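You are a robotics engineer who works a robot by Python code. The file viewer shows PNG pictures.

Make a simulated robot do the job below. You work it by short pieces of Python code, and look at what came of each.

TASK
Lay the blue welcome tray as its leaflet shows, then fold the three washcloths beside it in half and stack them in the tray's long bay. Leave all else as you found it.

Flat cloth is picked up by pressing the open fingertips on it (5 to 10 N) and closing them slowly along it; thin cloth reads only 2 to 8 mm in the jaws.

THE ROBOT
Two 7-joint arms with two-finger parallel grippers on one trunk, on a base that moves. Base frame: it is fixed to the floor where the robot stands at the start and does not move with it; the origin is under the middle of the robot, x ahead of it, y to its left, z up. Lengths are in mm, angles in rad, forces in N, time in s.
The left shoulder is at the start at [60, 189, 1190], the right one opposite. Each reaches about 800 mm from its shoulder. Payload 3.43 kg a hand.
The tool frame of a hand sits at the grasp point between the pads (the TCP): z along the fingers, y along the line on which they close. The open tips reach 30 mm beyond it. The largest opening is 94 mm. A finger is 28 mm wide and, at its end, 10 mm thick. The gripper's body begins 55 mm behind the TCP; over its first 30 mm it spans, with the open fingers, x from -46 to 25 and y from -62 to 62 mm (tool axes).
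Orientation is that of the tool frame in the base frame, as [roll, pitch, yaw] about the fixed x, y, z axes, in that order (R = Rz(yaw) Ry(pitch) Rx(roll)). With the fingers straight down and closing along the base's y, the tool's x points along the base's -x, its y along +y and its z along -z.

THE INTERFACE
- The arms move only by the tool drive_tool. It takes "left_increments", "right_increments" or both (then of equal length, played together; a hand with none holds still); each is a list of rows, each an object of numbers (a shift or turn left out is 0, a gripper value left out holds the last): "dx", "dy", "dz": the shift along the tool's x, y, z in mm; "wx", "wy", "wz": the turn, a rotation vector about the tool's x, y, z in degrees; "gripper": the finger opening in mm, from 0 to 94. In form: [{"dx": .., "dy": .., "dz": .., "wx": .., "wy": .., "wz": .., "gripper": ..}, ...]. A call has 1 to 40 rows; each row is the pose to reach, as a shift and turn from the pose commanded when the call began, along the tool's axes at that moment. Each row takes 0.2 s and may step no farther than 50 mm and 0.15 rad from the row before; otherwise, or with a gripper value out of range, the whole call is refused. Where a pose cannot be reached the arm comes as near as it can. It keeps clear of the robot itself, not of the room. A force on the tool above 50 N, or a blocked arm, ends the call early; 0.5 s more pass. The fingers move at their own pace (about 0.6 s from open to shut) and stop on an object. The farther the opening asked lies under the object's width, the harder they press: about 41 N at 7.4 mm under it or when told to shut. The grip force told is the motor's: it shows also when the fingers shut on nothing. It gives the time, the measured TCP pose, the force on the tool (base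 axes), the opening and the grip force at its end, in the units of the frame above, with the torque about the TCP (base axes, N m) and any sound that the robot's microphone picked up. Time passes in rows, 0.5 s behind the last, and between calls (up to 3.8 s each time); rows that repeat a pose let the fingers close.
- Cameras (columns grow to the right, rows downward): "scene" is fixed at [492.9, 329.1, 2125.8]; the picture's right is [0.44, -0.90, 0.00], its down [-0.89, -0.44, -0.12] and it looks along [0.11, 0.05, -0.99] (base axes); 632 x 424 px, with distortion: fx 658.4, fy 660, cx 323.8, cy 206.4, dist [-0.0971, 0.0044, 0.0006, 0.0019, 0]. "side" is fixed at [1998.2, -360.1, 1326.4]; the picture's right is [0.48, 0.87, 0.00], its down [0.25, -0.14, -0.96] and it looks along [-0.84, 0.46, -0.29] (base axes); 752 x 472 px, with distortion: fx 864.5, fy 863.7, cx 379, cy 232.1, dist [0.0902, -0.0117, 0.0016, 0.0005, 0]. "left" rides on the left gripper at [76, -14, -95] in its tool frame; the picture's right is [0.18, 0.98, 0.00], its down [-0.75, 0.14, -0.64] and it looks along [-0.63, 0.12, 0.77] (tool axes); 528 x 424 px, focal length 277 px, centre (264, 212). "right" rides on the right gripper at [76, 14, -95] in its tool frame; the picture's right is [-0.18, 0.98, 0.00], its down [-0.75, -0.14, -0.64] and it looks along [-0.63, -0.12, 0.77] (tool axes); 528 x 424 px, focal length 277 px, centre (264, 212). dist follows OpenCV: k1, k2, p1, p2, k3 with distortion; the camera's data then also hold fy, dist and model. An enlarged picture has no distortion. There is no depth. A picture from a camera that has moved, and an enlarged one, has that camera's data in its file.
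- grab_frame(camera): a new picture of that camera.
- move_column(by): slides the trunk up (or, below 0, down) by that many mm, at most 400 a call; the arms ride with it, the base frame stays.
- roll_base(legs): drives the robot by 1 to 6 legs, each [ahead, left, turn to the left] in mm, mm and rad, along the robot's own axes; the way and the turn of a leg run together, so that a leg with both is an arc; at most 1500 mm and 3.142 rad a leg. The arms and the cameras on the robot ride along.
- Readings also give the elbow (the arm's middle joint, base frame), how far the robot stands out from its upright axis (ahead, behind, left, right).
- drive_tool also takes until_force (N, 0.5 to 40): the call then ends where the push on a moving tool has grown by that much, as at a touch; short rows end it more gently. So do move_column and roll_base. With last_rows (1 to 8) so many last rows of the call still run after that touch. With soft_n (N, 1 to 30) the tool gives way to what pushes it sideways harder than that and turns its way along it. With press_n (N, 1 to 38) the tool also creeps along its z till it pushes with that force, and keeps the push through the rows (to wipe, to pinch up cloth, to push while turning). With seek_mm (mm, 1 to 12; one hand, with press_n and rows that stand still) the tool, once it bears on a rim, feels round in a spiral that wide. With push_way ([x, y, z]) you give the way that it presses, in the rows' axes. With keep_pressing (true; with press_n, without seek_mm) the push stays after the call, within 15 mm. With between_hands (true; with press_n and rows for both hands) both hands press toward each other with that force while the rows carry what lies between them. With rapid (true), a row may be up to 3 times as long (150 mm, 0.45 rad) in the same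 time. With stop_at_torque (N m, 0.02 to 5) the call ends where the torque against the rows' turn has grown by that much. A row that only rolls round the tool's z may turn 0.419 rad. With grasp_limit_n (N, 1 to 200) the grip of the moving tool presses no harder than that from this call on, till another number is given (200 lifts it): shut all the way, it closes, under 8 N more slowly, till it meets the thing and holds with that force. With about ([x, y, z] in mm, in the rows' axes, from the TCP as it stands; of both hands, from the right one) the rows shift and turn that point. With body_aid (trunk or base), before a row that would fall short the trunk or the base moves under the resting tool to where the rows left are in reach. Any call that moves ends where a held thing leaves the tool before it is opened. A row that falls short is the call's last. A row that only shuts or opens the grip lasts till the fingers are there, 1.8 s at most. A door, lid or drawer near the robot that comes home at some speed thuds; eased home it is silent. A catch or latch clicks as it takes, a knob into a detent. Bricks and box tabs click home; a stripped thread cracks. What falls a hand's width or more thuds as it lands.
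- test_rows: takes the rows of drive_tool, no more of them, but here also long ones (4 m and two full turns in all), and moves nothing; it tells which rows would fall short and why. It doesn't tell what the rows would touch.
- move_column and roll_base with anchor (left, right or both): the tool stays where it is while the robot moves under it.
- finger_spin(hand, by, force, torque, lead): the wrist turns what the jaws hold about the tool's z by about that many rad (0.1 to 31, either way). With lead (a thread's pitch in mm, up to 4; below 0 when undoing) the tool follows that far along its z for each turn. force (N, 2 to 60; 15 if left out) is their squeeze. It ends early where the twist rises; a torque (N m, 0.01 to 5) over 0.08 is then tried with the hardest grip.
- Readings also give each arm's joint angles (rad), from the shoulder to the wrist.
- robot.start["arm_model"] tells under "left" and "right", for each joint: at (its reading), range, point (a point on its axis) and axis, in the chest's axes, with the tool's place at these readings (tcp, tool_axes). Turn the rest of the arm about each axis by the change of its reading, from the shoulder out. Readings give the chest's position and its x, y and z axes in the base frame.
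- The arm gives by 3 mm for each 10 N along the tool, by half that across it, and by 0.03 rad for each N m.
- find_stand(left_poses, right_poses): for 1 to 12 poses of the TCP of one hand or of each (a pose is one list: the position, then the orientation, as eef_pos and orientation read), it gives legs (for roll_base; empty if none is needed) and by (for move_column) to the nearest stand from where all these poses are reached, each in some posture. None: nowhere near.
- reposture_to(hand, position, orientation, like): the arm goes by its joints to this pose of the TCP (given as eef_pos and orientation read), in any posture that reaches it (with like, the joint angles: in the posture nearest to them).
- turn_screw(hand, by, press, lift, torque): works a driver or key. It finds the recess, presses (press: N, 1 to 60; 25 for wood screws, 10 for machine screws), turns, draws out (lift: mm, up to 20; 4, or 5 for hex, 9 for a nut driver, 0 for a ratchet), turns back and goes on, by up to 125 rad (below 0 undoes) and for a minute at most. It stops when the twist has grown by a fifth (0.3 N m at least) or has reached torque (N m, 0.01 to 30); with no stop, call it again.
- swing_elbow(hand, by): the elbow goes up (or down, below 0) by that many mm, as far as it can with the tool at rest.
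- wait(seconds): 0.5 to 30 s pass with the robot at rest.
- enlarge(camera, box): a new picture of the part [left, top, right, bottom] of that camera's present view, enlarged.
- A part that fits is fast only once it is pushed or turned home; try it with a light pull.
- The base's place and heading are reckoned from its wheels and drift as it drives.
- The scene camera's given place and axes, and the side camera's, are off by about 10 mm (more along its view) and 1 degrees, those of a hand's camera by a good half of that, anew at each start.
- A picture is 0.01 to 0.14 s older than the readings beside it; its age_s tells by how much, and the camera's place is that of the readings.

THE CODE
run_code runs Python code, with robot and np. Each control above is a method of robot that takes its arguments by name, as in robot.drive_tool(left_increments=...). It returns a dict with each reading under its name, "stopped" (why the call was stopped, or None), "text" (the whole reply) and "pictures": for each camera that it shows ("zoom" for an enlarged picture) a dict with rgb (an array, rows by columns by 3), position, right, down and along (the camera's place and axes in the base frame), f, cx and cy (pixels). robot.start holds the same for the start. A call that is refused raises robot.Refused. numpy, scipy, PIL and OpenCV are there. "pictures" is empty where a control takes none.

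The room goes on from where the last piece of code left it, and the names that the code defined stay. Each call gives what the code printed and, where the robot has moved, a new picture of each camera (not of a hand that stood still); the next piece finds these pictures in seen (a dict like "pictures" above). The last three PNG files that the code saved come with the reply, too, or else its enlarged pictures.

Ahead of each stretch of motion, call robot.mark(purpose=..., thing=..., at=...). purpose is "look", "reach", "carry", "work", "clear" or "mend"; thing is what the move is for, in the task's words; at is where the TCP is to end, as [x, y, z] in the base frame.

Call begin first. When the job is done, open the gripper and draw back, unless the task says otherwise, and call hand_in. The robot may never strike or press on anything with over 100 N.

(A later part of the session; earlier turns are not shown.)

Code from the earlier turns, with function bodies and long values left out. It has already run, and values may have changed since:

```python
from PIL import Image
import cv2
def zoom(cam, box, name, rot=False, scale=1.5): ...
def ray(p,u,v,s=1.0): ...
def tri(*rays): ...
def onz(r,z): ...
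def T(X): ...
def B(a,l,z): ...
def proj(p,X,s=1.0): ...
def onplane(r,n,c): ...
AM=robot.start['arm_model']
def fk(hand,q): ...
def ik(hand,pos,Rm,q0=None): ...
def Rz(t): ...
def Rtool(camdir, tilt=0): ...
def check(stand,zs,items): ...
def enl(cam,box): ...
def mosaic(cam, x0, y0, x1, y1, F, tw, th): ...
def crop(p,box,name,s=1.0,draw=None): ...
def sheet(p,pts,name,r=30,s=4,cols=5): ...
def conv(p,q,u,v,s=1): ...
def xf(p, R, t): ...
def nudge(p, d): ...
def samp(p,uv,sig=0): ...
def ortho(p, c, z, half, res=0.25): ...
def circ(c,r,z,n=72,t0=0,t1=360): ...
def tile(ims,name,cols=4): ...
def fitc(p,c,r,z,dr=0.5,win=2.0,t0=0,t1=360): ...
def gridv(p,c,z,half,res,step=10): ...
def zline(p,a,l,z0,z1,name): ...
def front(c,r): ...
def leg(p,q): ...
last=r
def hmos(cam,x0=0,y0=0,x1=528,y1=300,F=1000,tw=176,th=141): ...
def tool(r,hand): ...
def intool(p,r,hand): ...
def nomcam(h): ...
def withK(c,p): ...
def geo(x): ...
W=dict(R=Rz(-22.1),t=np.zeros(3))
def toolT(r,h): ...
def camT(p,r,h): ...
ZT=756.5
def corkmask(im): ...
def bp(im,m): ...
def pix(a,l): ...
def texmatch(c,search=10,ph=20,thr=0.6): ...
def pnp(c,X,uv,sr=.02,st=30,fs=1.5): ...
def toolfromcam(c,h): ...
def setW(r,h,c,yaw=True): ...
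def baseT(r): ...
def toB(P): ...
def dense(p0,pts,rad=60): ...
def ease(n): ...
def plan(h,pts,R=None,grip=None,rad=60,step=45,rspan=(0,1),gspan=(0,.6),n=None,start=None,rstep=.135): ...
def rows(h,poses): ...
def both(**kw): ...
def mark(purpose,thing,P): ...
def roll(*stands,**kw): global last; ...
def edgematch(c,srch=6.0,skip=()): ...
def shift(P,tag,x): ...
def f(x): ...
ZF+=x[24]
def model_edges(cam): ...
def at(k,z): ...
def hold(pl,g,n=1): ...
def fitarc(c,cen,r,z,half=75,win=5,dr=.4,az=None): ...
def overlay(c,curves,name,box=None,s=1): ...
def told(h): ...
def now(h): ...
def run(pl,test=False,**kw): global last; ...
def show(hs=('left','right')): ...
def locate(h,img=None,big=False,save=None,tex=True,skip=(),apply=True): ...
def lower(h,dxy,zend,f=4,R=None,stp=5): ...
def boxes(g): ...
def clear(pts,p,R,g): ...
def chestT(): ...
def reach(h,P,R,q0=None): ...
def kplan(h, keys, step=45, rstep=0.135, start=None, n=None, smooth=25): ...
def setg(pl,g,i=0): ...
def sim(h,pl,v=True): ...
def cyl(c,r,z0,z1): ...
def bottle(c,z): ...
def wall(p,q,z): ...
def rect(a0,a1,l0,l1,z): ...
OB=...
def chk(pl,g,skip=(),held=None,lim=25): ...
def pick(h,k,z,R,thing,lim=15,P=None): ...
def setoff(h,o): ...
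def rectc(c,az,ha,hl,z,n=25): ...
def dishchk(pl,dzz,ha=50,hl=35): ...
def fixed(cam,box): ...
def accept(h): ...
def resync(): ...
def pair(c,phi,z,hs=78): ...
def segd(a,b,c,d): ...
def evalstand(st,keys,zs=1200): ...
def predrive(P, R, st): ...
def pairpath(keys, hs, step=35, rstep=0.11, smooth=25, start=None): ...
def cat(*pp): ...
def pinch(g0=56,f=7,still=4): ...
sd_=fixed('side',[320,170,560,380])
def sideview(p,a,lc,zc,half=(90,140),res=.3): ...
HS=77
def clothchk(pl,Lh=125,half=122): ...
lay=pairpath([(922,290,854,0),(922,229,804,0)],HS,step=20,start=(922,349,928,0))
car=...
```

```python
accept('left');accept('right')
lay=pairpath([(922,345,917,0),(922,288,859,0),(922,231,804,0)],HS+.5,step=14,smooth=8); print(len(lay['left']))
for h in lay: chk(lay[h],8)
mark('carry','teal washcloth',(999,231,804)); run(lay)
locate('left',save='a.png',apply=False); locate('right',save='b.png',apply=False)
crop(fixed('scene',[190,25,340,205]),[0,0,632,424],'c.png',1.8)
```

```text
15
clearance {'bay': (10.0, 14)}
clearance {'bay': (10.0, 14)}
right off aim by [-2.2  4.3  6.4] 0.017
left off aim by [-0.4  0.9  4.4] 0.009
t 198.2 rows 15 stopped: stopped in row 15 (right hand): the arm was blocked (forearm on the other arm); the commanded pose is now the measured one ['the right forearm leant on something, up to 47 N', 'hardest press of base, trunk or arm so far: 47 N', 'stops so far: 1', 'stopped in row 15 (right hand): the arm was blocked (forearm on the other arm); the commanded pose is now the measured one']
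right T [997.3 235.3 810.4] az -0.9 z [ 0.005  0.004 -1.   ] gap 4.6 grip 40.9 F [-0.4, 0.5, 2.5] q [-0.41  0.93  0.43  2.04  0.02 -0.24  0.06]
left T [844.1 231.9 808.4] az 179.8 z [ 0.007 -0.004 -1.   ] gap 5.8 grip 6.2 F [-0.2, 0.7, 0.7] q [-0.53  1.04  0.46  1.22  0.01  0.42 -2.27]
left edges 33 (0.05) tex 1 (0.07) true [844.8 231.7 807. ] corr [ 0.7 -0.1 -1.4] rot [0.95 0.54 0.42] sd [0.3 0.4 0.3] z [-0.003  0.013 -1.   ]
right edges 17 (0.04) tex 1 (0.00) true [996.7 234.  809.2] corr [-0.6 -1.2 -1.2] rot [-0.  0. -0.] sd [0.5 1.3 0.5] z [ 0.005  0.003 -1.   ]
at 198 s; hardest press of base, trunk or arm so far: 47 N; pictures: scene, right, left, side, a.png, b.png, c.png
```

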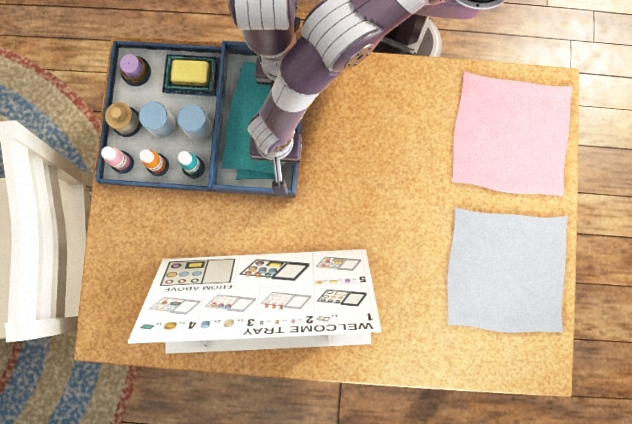

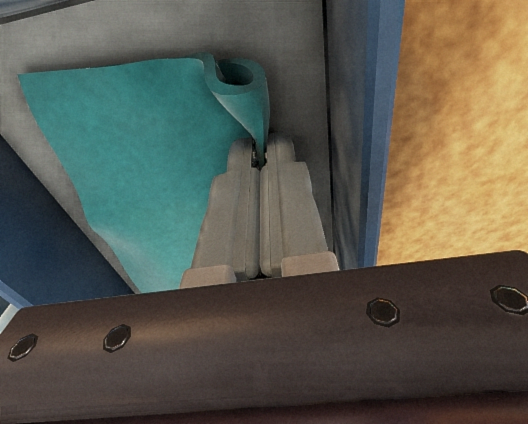

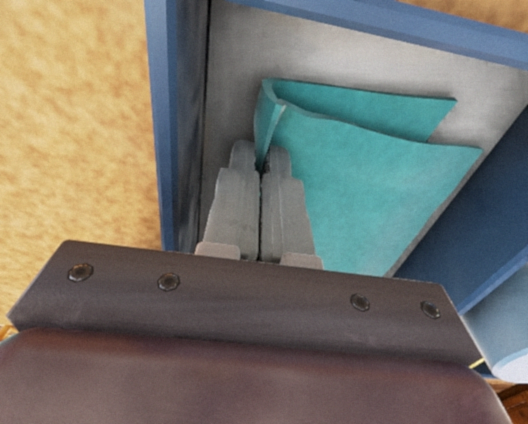

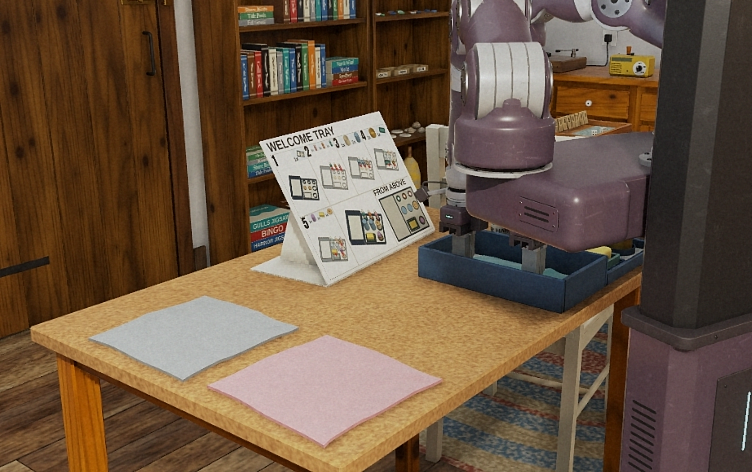

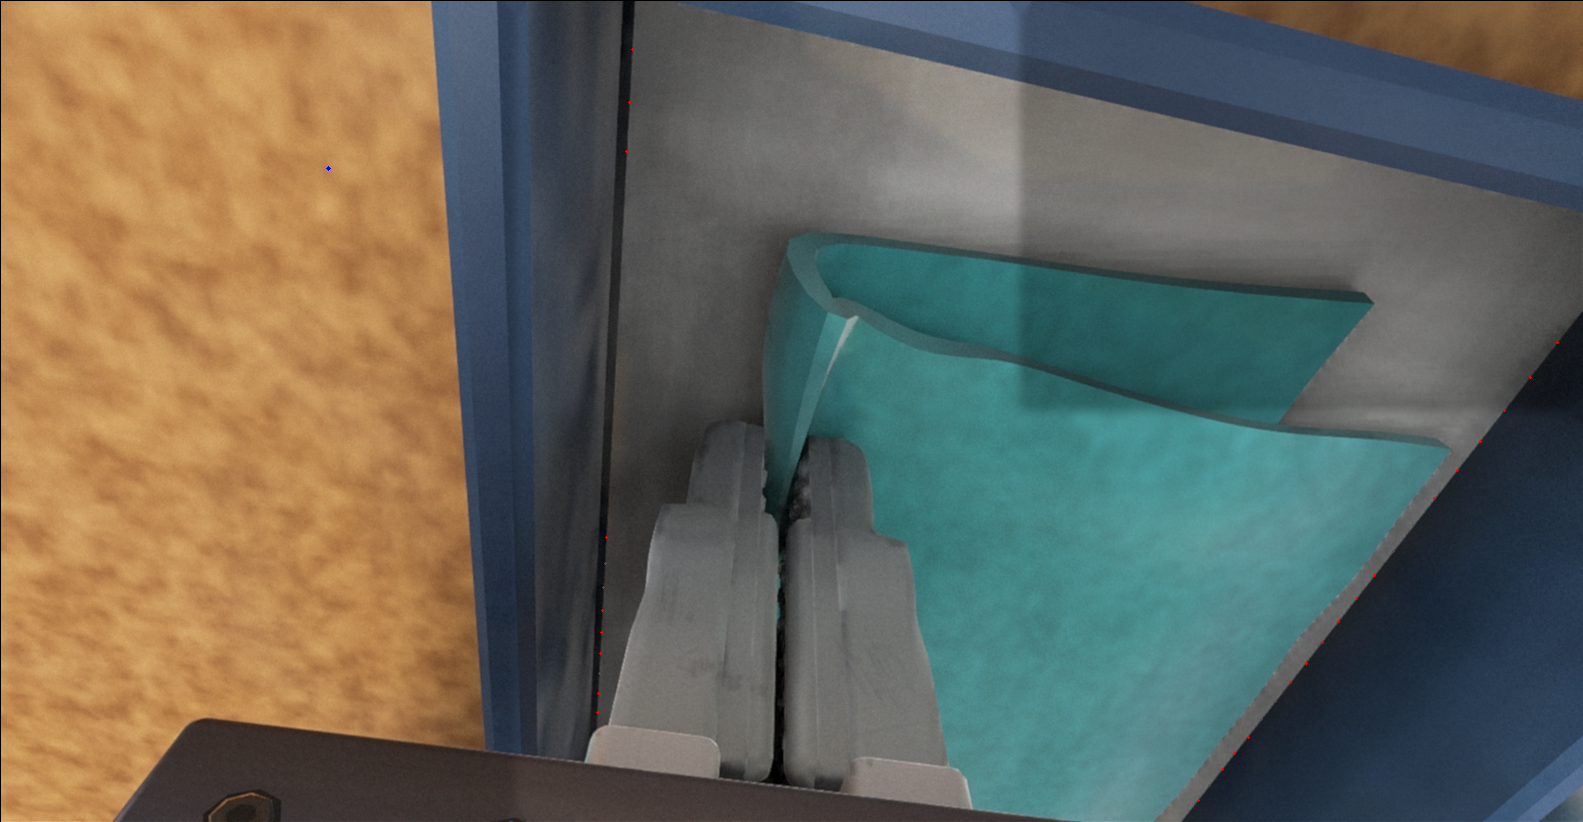

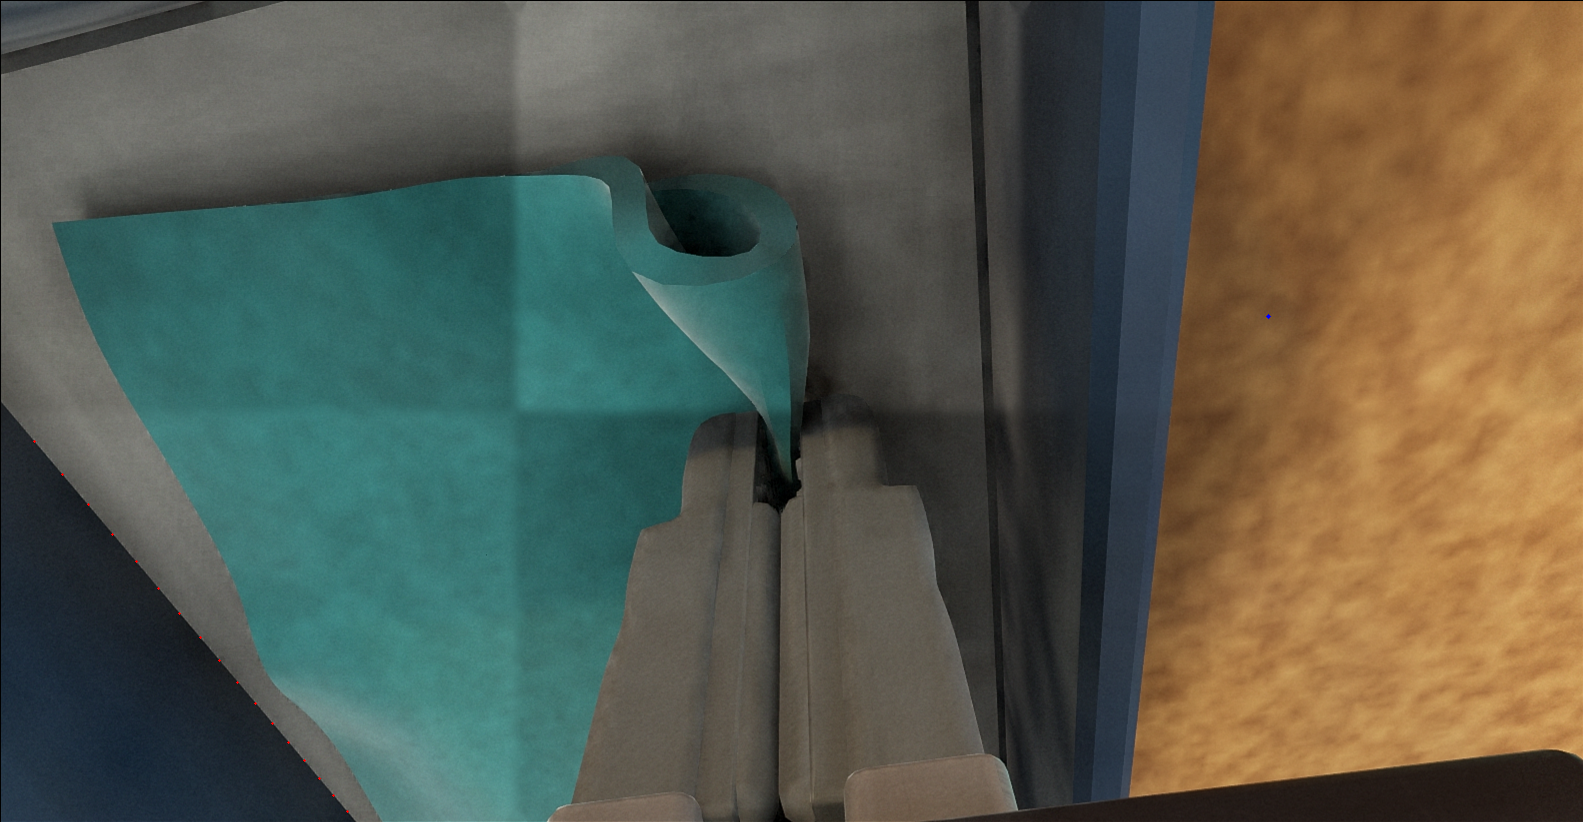

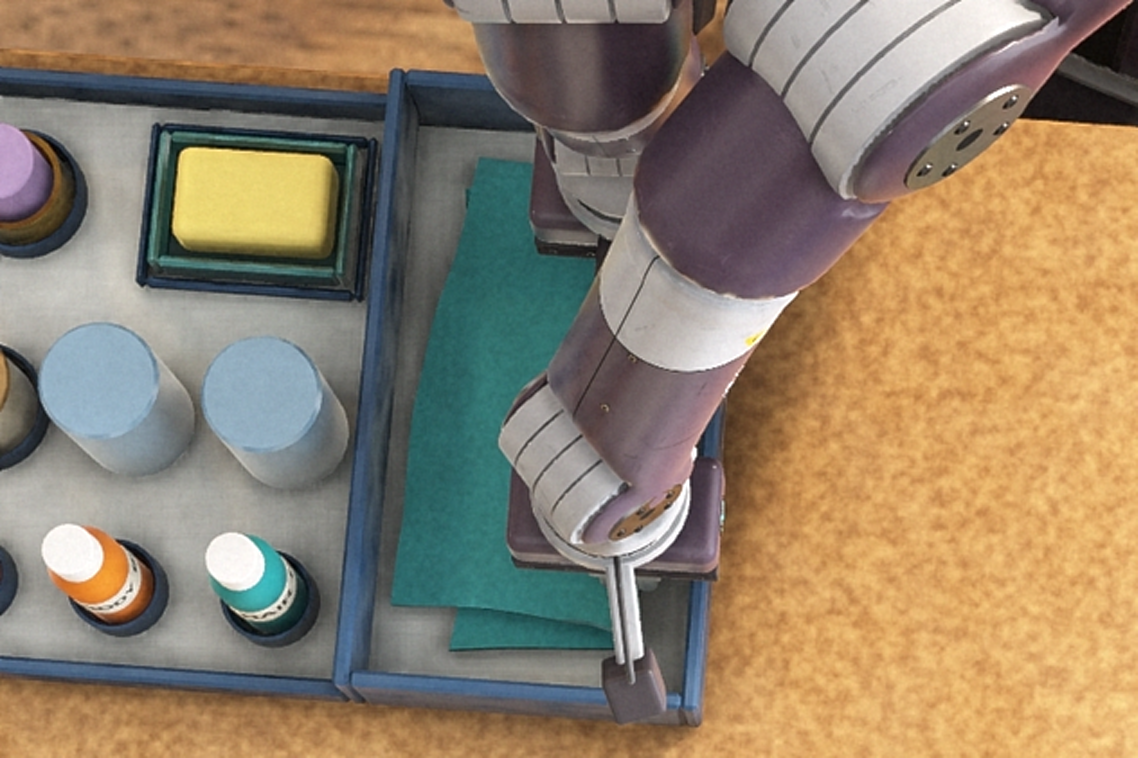

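```python
from PIL import Image
for c in ['scene','side','left','right']:
    r=robot.grab_frame(camera=c)
    globals()['im_'+c]=r['pictures'][c]['rgb']
Image.fromarray(im_scene).resize((1264,848)).save('a1.png')
Image.fromarray(im_side).resize((1504,944)).save('a2.png')
Image.fromarray(np.hstack([im_left,im_right])).resize((1584,636)).save('a3.png')
```

```text
at 198 s; hardest press of base, trunk or arm so far: 47 N; pictures: a1.png, a2.png, a3.png
```

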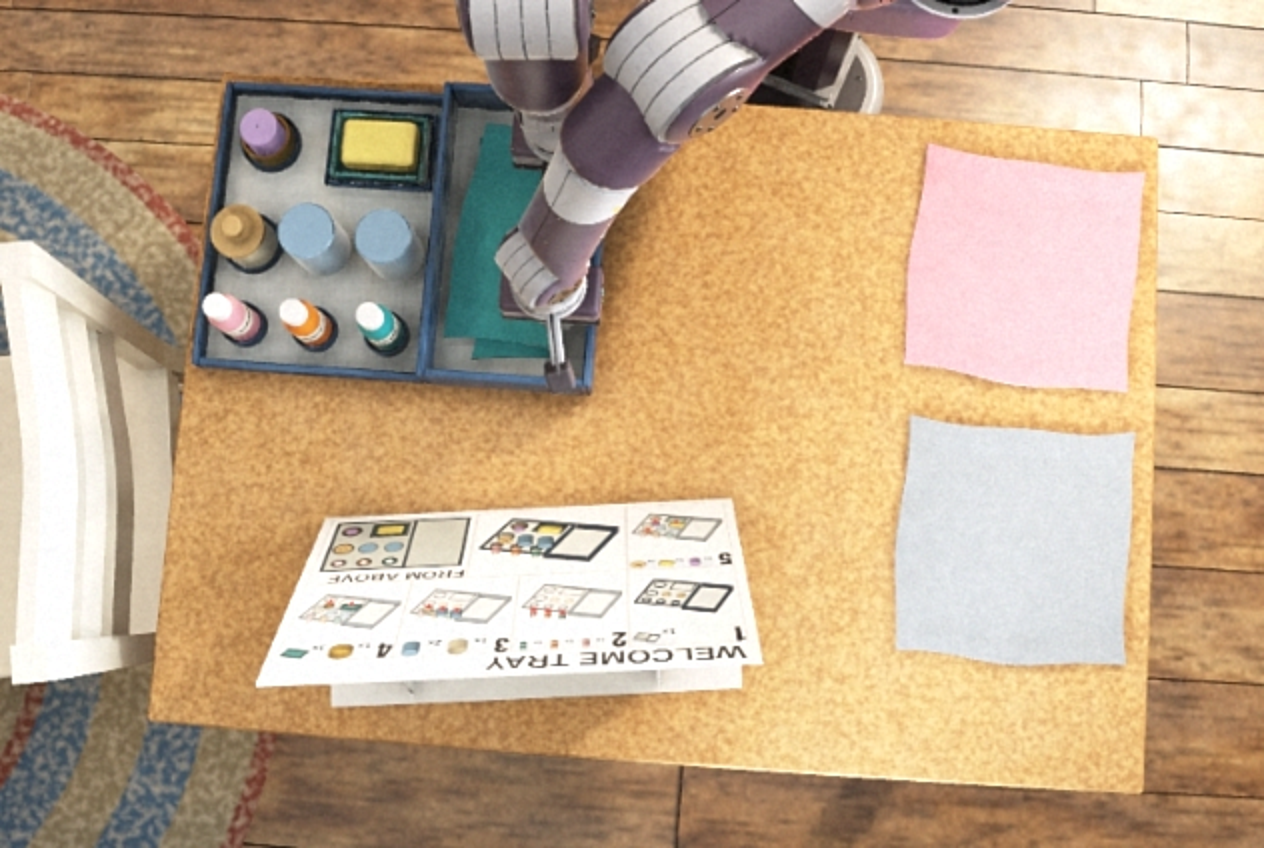

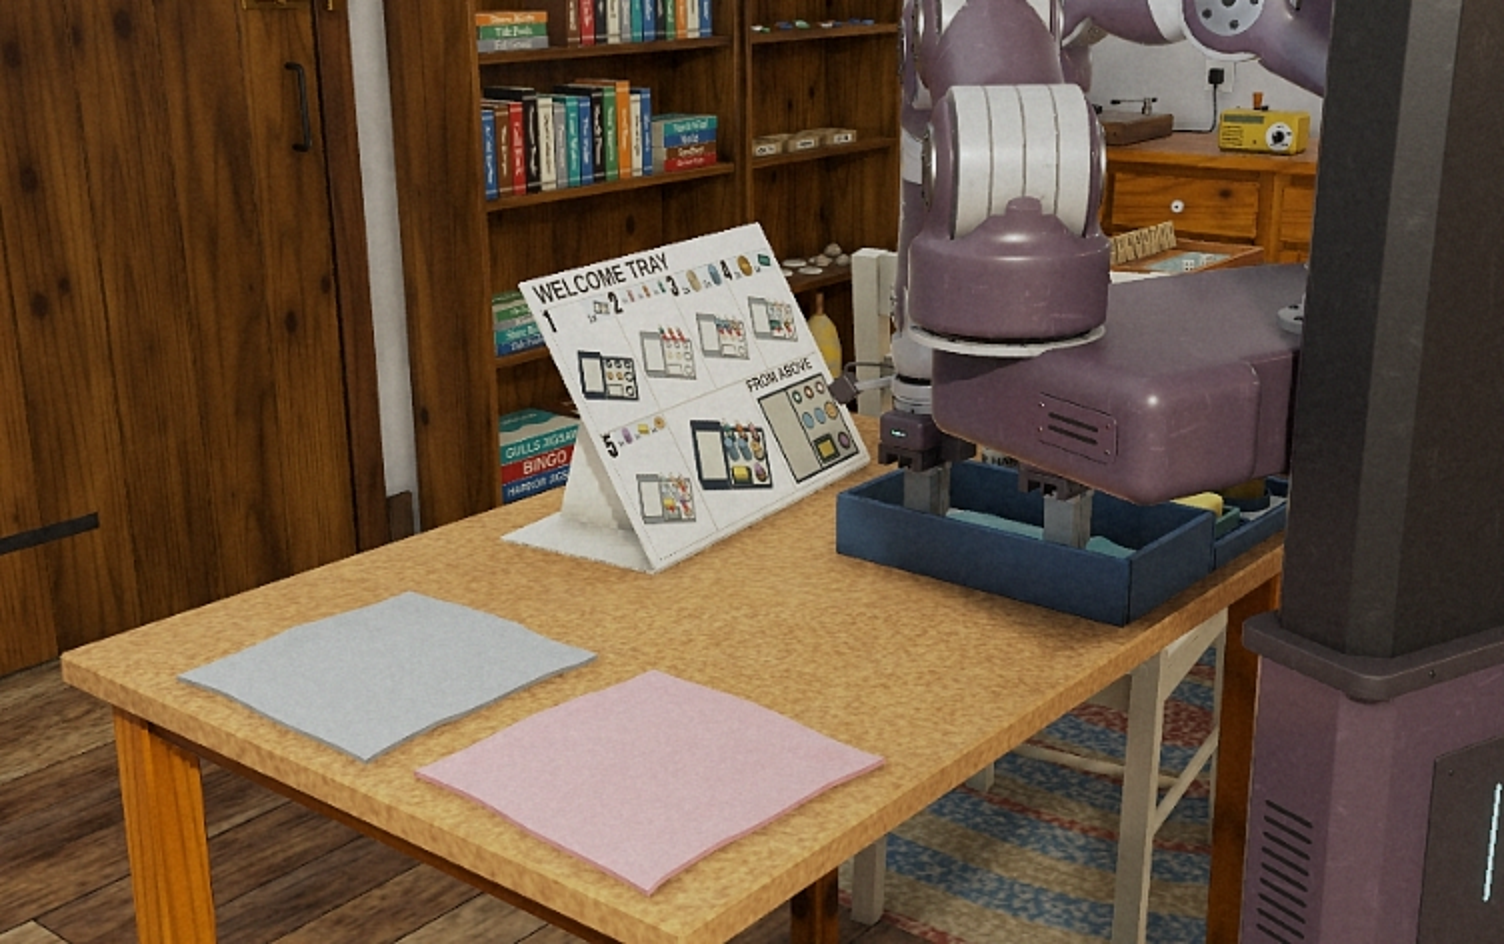

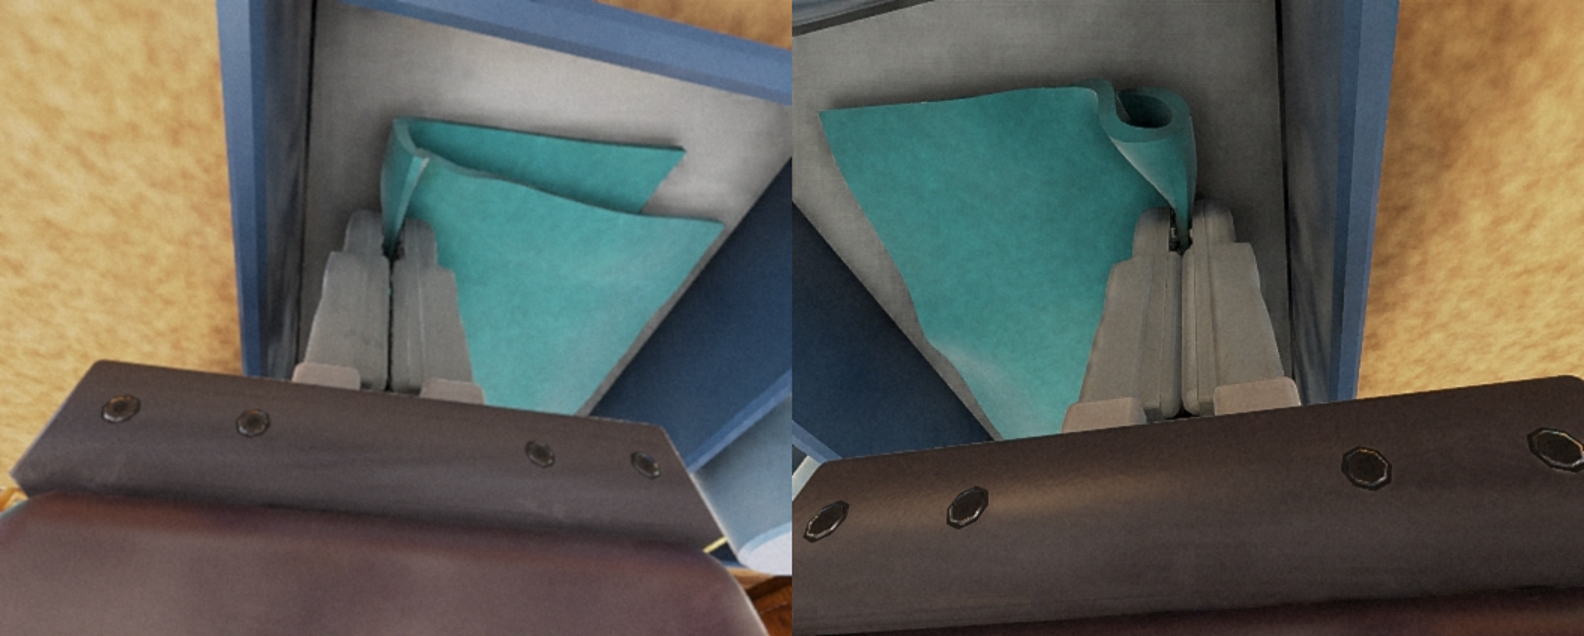

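```python
def segd2(a,b,c,d):
    P=np.linspace(a,b,40);Q=np.linspace(c,d,40); return np.linalg.norm(P[:,None]-Q[None],axis=2).min()
def links(h,q):
    t,_,pts=fk(h,q); return np.vstack([pts[[1,3,5]],t])
def gaps(ql,qr):
    A=links('left',ql);B=links('right',qr)
    return np.array([[segd2(A[i],A[i+1],B[j],B[j+1]) for j in range(3)] for i in range(3)])
ql=np.array(last['left_joint angles']);qr=np.array(last['right_joint angles'])
print(gaps(ql,qr).round(0)); print(links('left',ql).round(0),links('right',qr).round(0))
cp,Rc=chestT(); 
for h,q in(('left',ql),('right',qr)):
    print(h,(links(h,q)@Rc.T+cp).round(0),(W['R']@np.array(last[h+'_elbow'])+W['t']).round(0))
def simgap(pl,v=True):
    n=max(len(x) for x in pl.values())
    Q={h:(sim(h,pl[h]+[pl[h][-1]]*(n-len(pl[h])),v=False) if h in pl else np.tile(last[h+'_joint angles'],(n,1))) for h in('left','right')}
    out=[]
    for i in range(n):
        G=gaps(Q['left'][i],Q['right'][i]); out.append(G[:2,:2].min())
    if v: print('arm gap',np.round(out).astype(int)); print(' jL',Q['left'][-1].round(2),'jR',Q['right'][-1].round(2),'max j6',Q['left'][:,5].max().round(2),Q['right'][:,5].max().round(2))
    return np.array(out),Q
pR,RR=now('right');pL,RL=now('left')
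for dR,dL in [((0,4,0),(0,0,0)),((0,4,20),(0,0,20)),((0,10,50),(0,0,50)),((0,25,100),(0,0,100)),((20,25,100),(-10,0,100))]:
    print(dR,dL,simgap({'right':[(pR+dR,RR,None)],'left':[(pL+dL,RL,None)]},v=False)[0].round(0))
print(AM['left']['range'],AM['right']['range'])
```

```text
[[118. 113. 264.]
 [118. 103. 144.]
 [298. 152. 153.]]
[[  59.  187.    1.]
 [ 316.   37.   57.]
 [ 437.  -33. -177.]
 [ 436.  -33. -382.]] [[  59. -190.    0.]
 [ 324.  -74.   96.]
 [ 294.  -87. -175.]
 [ 294.  -88. -380.]]
left [[1126. -103. 1192.]
 [ 936.  127. 1247.]
 [ 847.  234. 1013.]
 [ 848.  233.  808.]] [ 937.  124. 1248.]
right [[1256.  252. 1191.]
 [ 966.  233. 1286.]
 [ 999.  235. 1015.]
 [1000.  236.  810.]] [ 967.  231. 1287.]
(0, 4, 0) (0, 0, 0) [106.]
(0, 4, 20) (0, 0, 20) [110.]
(0, 10, 50) (0, 0, 50) [120.]
(0, 25, 100) (0, 0, 100) [139.]
(20, 25, 100) (-10, 0, 100) [156.]
[[-2.25147, 2.25147], [-0.31416, 2.70526], [-0.45379, 1.65806], [0.03491, 2.56563], [-2.86234, 2.86234], [-2.00713, 0.95993], [-3.00197, 3.00197]] [[-2.25147, 2.25147], [-0.31416, 2.70526], [-0.45379, 1.65806], [0.03491, 2.56563], [-2.86234, 2.86234], [-2.00713, 0.95993], [-3.00197, 3.00197]]
at 198 s; hardest press of base, trunk or arm so far: 47 N; pictures: none, as the robot has not moved
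```

```python
pR,RR=now('right');pL,RL=now('left')
dR=[(0,3,1),(0,5,2),(0,6,3),(0,6,10),(0,7,24),(1,10,44),(3,14,64),(5,18,80),(6,20,88)]
dL=[(0,1,0),(0,2,1),(0,2,2),(0,2,9),(0,2,23),(0,2,42),(0,2,62),(0,2,78),(0,2,86)]
pl={'right':[(pR+d,RR,24) for d in dR],'left':[(pL+d,RL,24) for d in dL]}
simgap(pl); run(pl,test=True)
mark('clear','teal washcloth',pl['right'][-1][0])
run(pl)
print(last['left_elbow'],last['right_elbow'])
tile([fixed('scene',[190,25,340,205])['rgb']],'a1.png',1)
```

```text
arm gap [105 107 107 109 112 118 126 133 136]
 jL [-0.53  0.81  0.45  1.38  0.    0.51 -2.26] jR [-0.33  0.64  0.36  2.26  0.02 -0.11 -0.03] max j6 0.51 -0.11
9 rows: every row is in reach
t 200.4 rows 9 stopped: None ['the right forearm leant on something, up to 17 N', 'hardest press of base, trunk or arm so far: 47 N', 'stops so far: 1']
right T [1003.6  254.8  897. ] az -0.9 z [ 0.005  0.002 -1.   ] gap 23.6 grip 0.0 F [-0.3, -0.5, -0.3] q [-0.34  0.63  0.37  2.25  0.03 -0.11 -0.03]
left T [843.4 233.4 894.6] az 179.8 z [ 0.007 -0.004 -1.   ] gap 23.8 grip 0.0 F [-0.3, 0.3, -0.2] q [-0.53  0.81  0.45  1.37  0.01  0.52 -2.27]
[864.0, 451.1, 1307.1] [863.9, 608.0, 1363.9]
at 200 s; hardest press of base, trunk or arm so far: 47 N; pictures: scene, right, left, side, a1.png
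```

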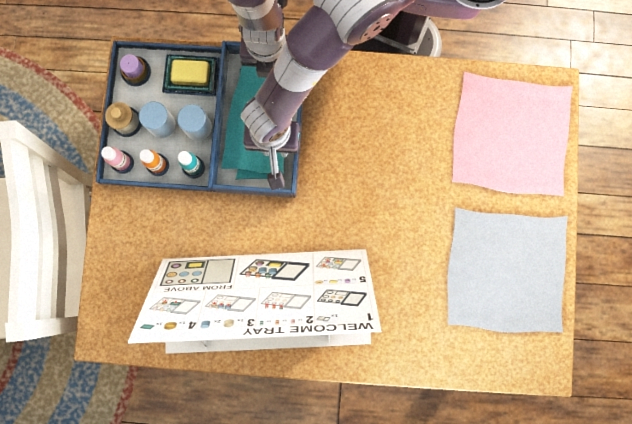

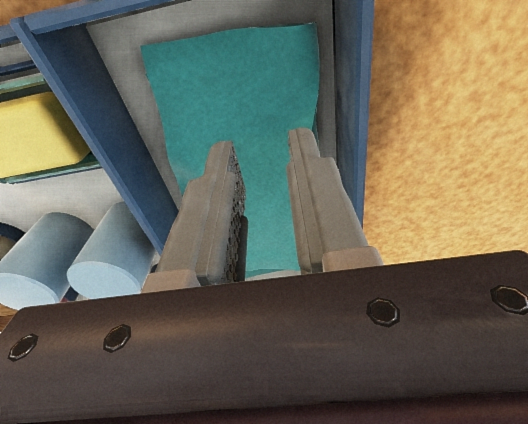

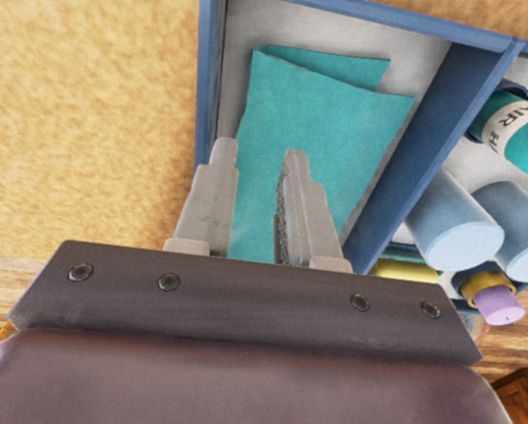

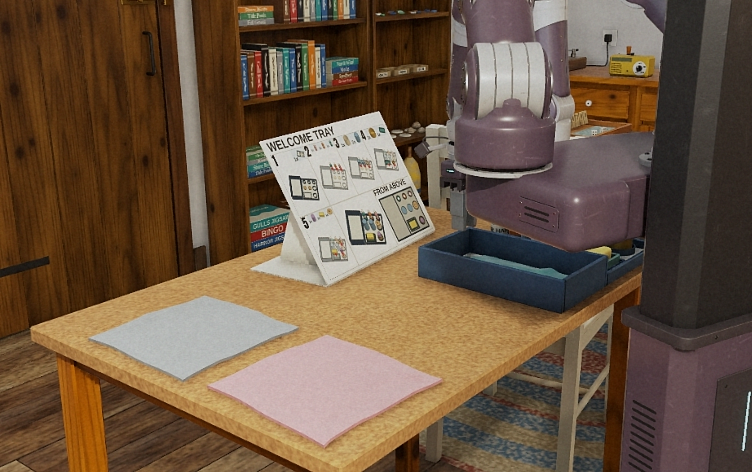

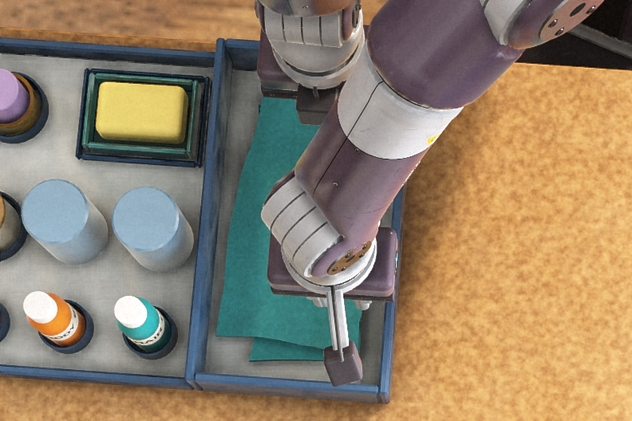

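```python
cL=locate('left',apply=False); cR=locate('right',apply=False)
tile([gridv(cL,(850,279),ZF+6,(85,90),0.3),gridv(cR,(1000,279),ZF+6,(85,90),0.3)],'a1.png',2)
tile([cL['rgb']],'a2.png',1); tile([cR['rgb']],'a3.png',1)
```

```text
left edges 51 (0.27) tex 25 (0.21) true [843.8 233.7 893.7] corr [ 0.4  0.3 -0.9] rot [0.44 0.43 0.29] sd [0.3 0.3 0.3] z [-0.     0.004 -1.   ]
right edges 31 (0.27) tex 34 (0.20) true [1004.1  254.   896.3] corr [ 0.5 -0.8 -0.7] rot [-0.05  0.51  0.35] sd [0.4 0.3 0.3] z [-0.004  0.001 -1.   ]
at 200 s; hardest press of base, trunk or arm so far: 47 N; pictures: a1.png, a2.png, a3.png
```

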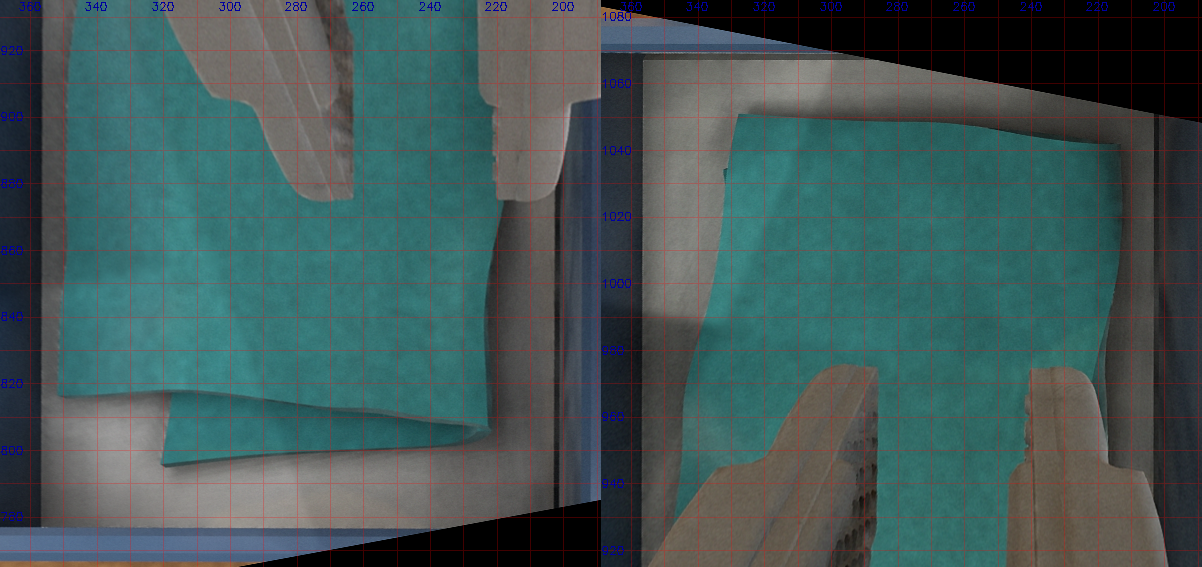

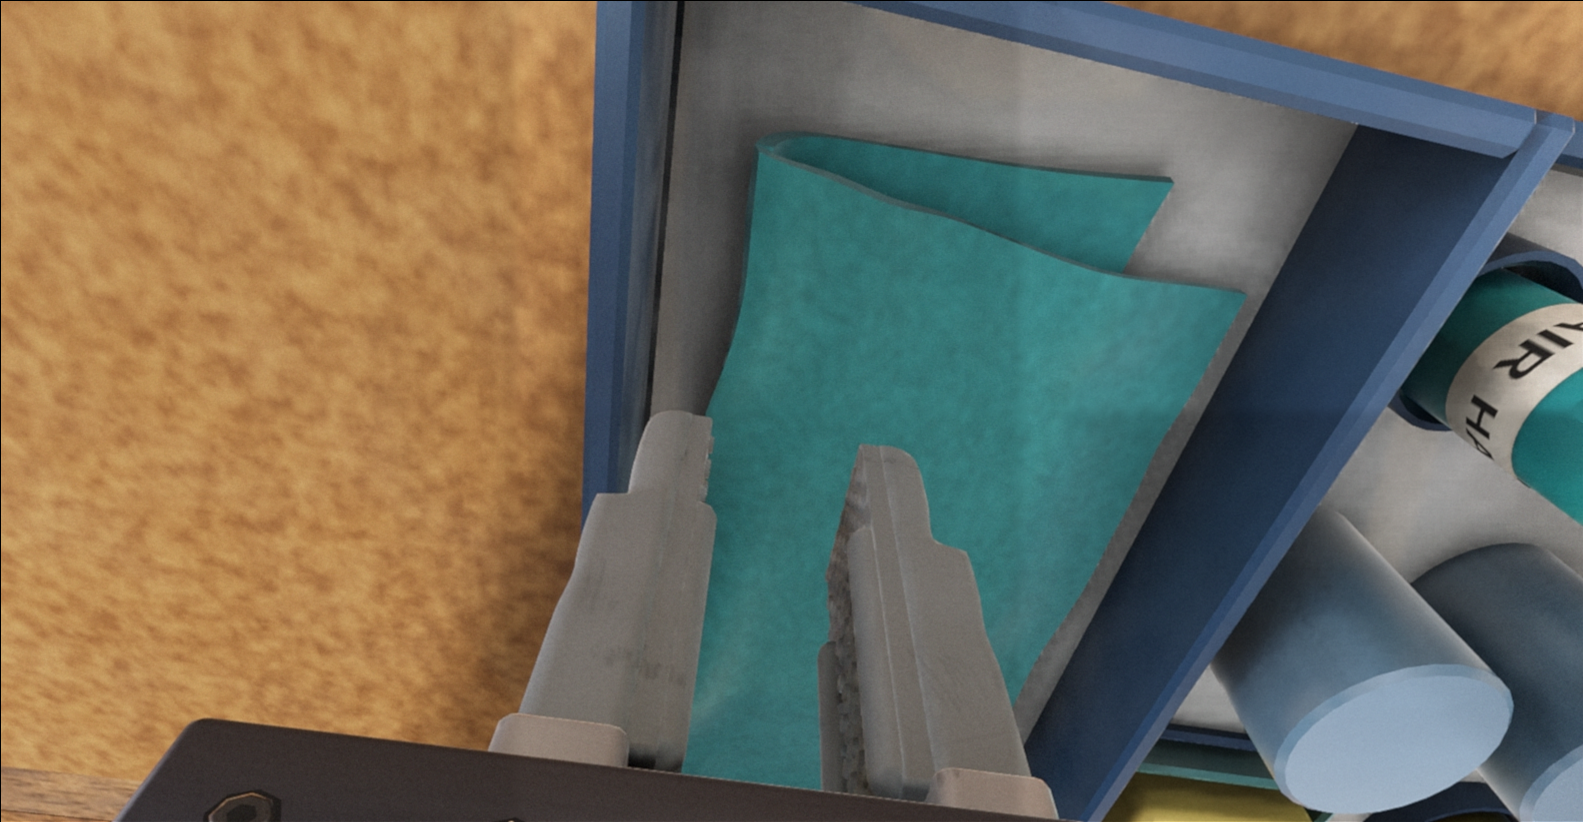

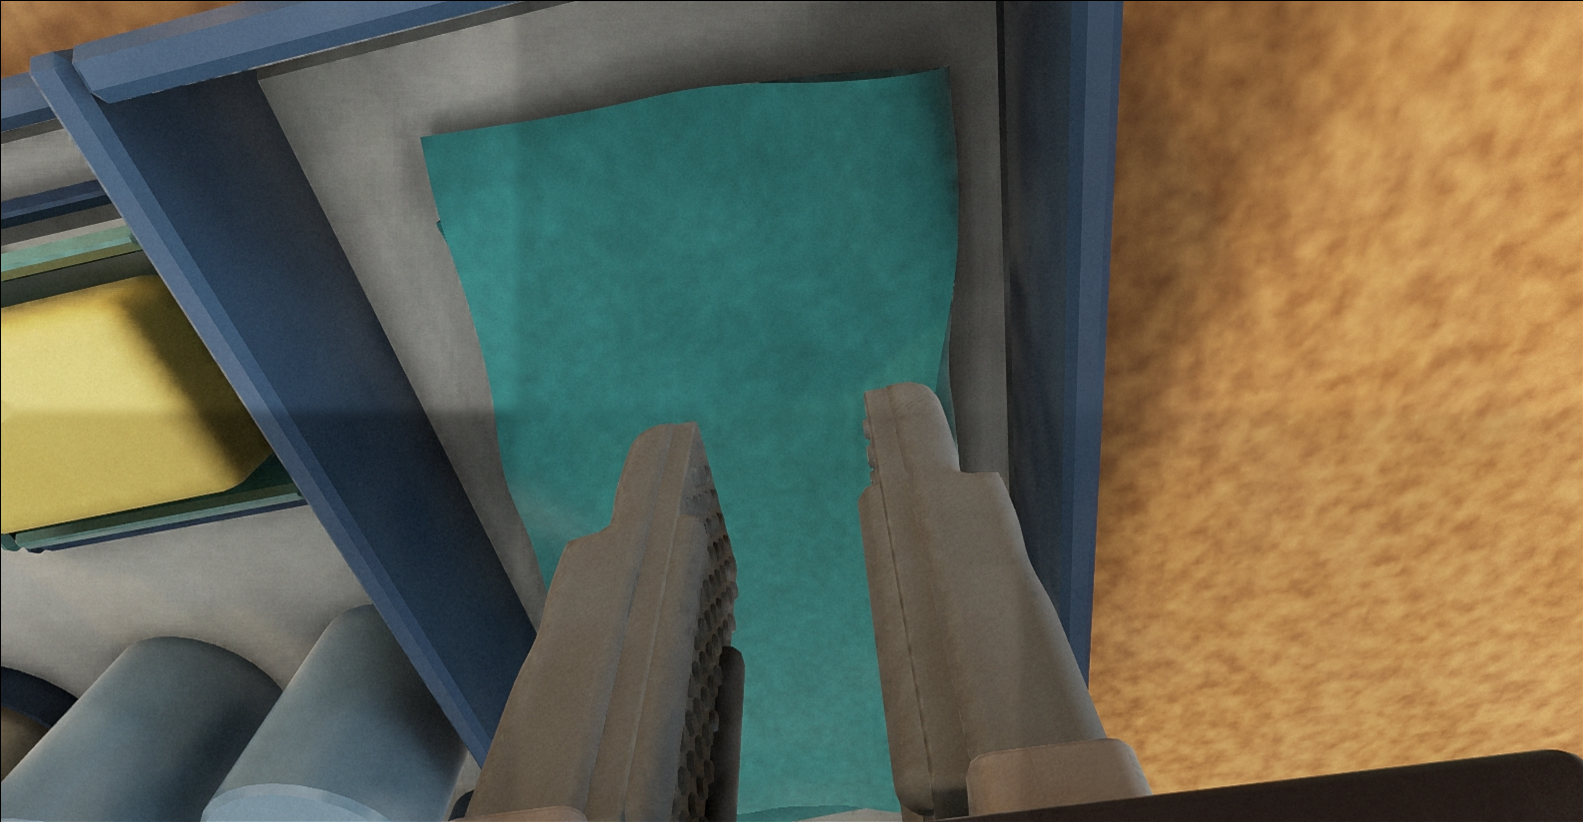

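```python
accept('left'); accept('right')
PH=86.5; cP=np.array([937.4,-259.4]); nP=np.array([np.sin(np.radians(PH)),-np.cos(np.radians(PH))])
cPp=cP-2.5*nP
q=pair(cPp,PH,850,78)
pl=both(left=dict(pts=[(846,150,905),(862,-110,900),(*q['left'][0][:2],868),q['left'][0]],R=q['left'][1],grip=56,rad=90,step=45,rspan=(.05,.9)),
        right=dict(pts=[(990,268,897),(866,289,868),(855,290,835),(855,290,810)],R=Rtool(-4),rad=40,step=30))
simgap(pl); chk(pl['left'],56); chk(pl['right'],24); run(pl,test=True)
for a,b in zip(pl['left'],pl['right']): print(a[0].round(0),b[0].round(0))
```

```text
arm gap [145 158 178 202 232 268 306 346 368 368 368 367 367 367 367 366]
 jL [ 1.23  0.55  0.85  1.66  0.01  0.09 -2.52] jR [-0.25  1.12  0.18  1.61 -0.01  0.23 -0.02] max j6 0.48 0.26
clearance {}
clearance {}
16 rows: every row is in reach
[844. 220. 895.] [1000.  257.  896.]
[845. 192. 899.] [992. 262. 896.]
[847. 150. 902.] [979. 268. 894.]
[849. 108. 903.] [966. 272. 891.]
[851.  66. 903.] [952. 274. 888.]
[854.  23. 903.] [938. 277. 885.]
[856. -19. 902.] [924. 279. 882.]
[860. -61. 900.] [910. 282. 878.]
[ 866. -102.  898.] [896. 284. 875.]
[ 874. -144.  894.] [883. 286. 870.]
[ 884. -184.  890.] [870. 288. 864.]
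[ 896. -224.  884.] [861. 289. 853.]
[ 908. -264.  878.] [857. 290. 839.]
[ 920. -304.  870.] [855. 290. 824.]
[ 928. -329.  861.] [855. 290. 815.]
[ 930. -337.  850.] [855. 290. 810.]
at 200 s; hardest press of base, trunk or arm so far: 47 N; pictures: scene, side
```

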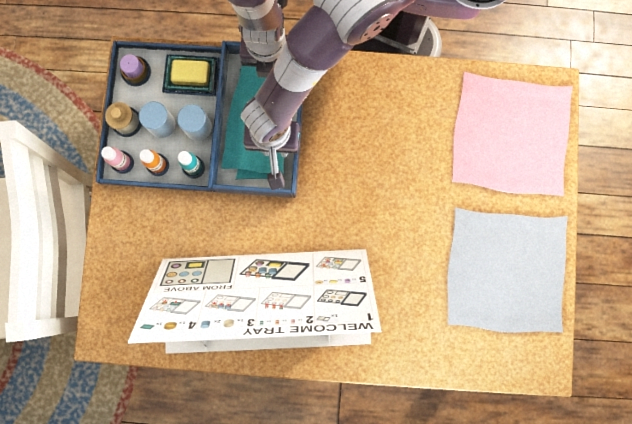

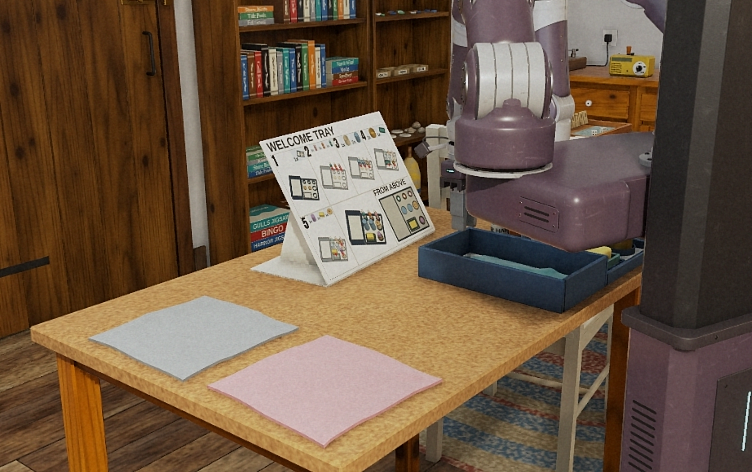

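```python
pinkref=fixed('scene',[420,55,600,210]); 
mark('reach','teal washcloth (top layer)',pl['right'][-1][0])
run(pl)
cR=locate('right',apply=False)
b0=fixed('scene',[200,110,320,205])
tile([gridv(b0,(850,279),ZF+6,(85,90),0.3),gridv(pinkref,cP,ZT+3,150,0.5)],'a1.png',2)
```

```text
left off aim by [-2.5 -0.2  3.3] 0.01
t 204.8 rows 16 stopped: None ['hardest press of base, trunk or arm so far: 47 N', 'stops so far: 1']
left T [ 927.7 -337.3  853.3] az -93.8 z [ 0.006 -0.005 -1.   ] gap 55.8 grip 0.1 F [-0.1, 0.1, 0.0] q [ 1.22  0.66  0.6   1.85 -0.29  0.03 -2.21]
right T [856.  291.3 808.7] az -4.3 z [ 0.009  0.001 -1.   ] gap 23.6 grip 0.0 F [0.0, -0.2, 0.2] q [-0.24  1.08  0.25  1.57 -0.    0.25 -0.03]
right edges 46 (0.14) tex 0 (-1.00) true [853.8 290.4 810.3] corr [-2.2 -0.9  1.6] rot [ 0.18 -0.02  0.02] sd [1.  0.3 0.5] z [ 0.009  0.004 -1.   ]
at 205 s; hardest press of base, trunk or arm so far: 47 N; pictures: scene, right, left, side, a1.png
```

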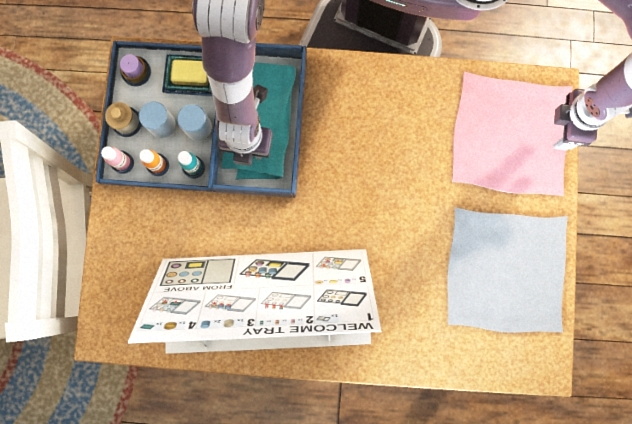

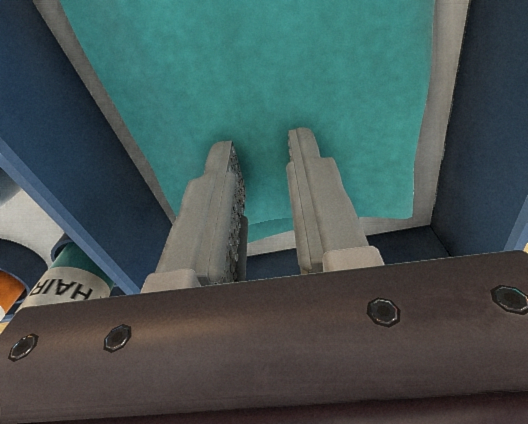

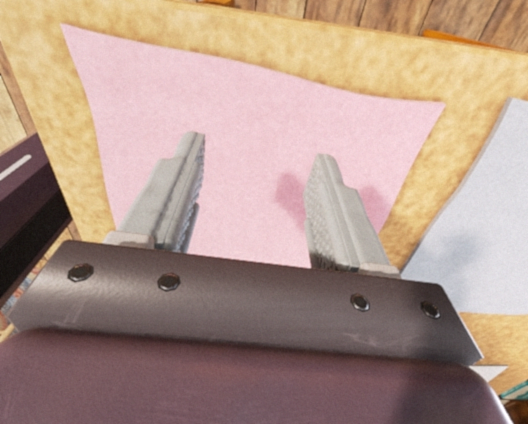

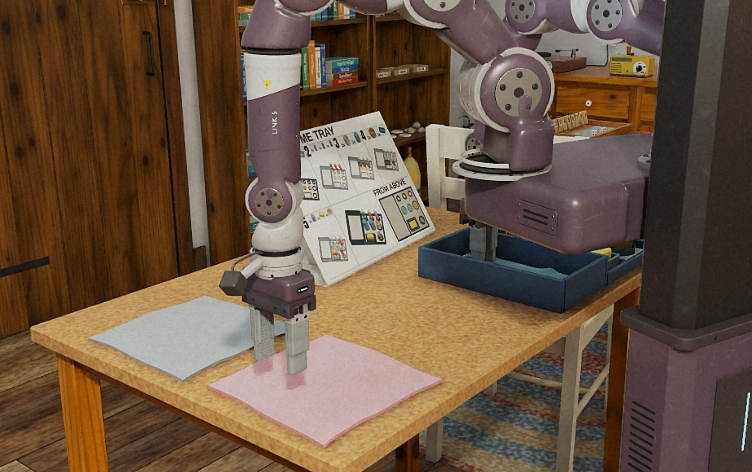

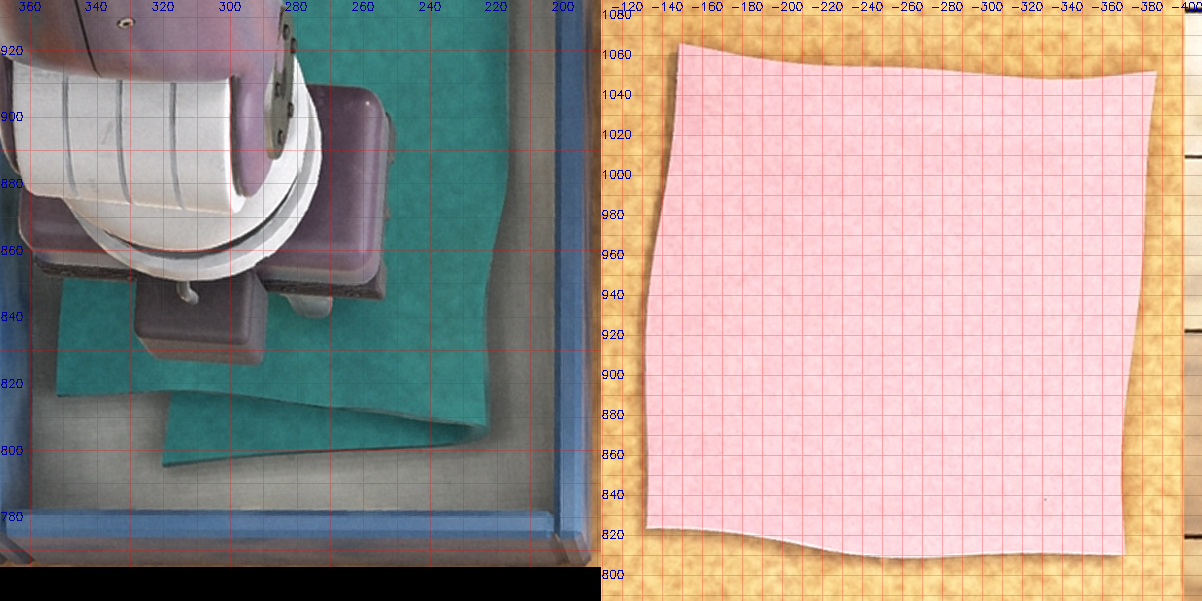

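```python
accept('right')
PIV=np.array([1016,209.5,0])
def swing(degs):
    p,R=now('right'); return [(Rz(d)@(p-PIV)+PIV,Rz(d)@R,None) for d in degs]
pl=swing([0,0,0,0,.6,1.5,2.5,3.4,4])
mark('work','teal washcloth (smooth the top layer)',pl[-1][0])
run({'right':pl},press_n=3)
print(last['right_moment'])
b1=fixed('scene',[200,110,320,205])
tile([gridv(b0,(850,279),ZF+6,(85,90),0.3),gridv(b1,(850,279),ZF+6,(85,90),0.3)],'a1.png',2)
```

```text
right off aim by [ 0.   0.4 -4.8] 0.008
t 206.9 rows 9 stopped: None ['hardest press of base, trunk or arm so far: 47 N', 'stops so far: 1']
right T [848.6 279.2 805.5] az -0.6 z [ 0.011  0.01  -1.   ] gap 23.6 grip 0.1 F [-0.1, 2.8, 2.7] q [-0.28  1.1   0.24  1.54 -0.04  0.26 -0.03]
[0.08, 0.0, -0.01]
at 207 s; hardest press of base, trunk or arm so far: 47 N; pictures: scene, right, side, a1.png
```

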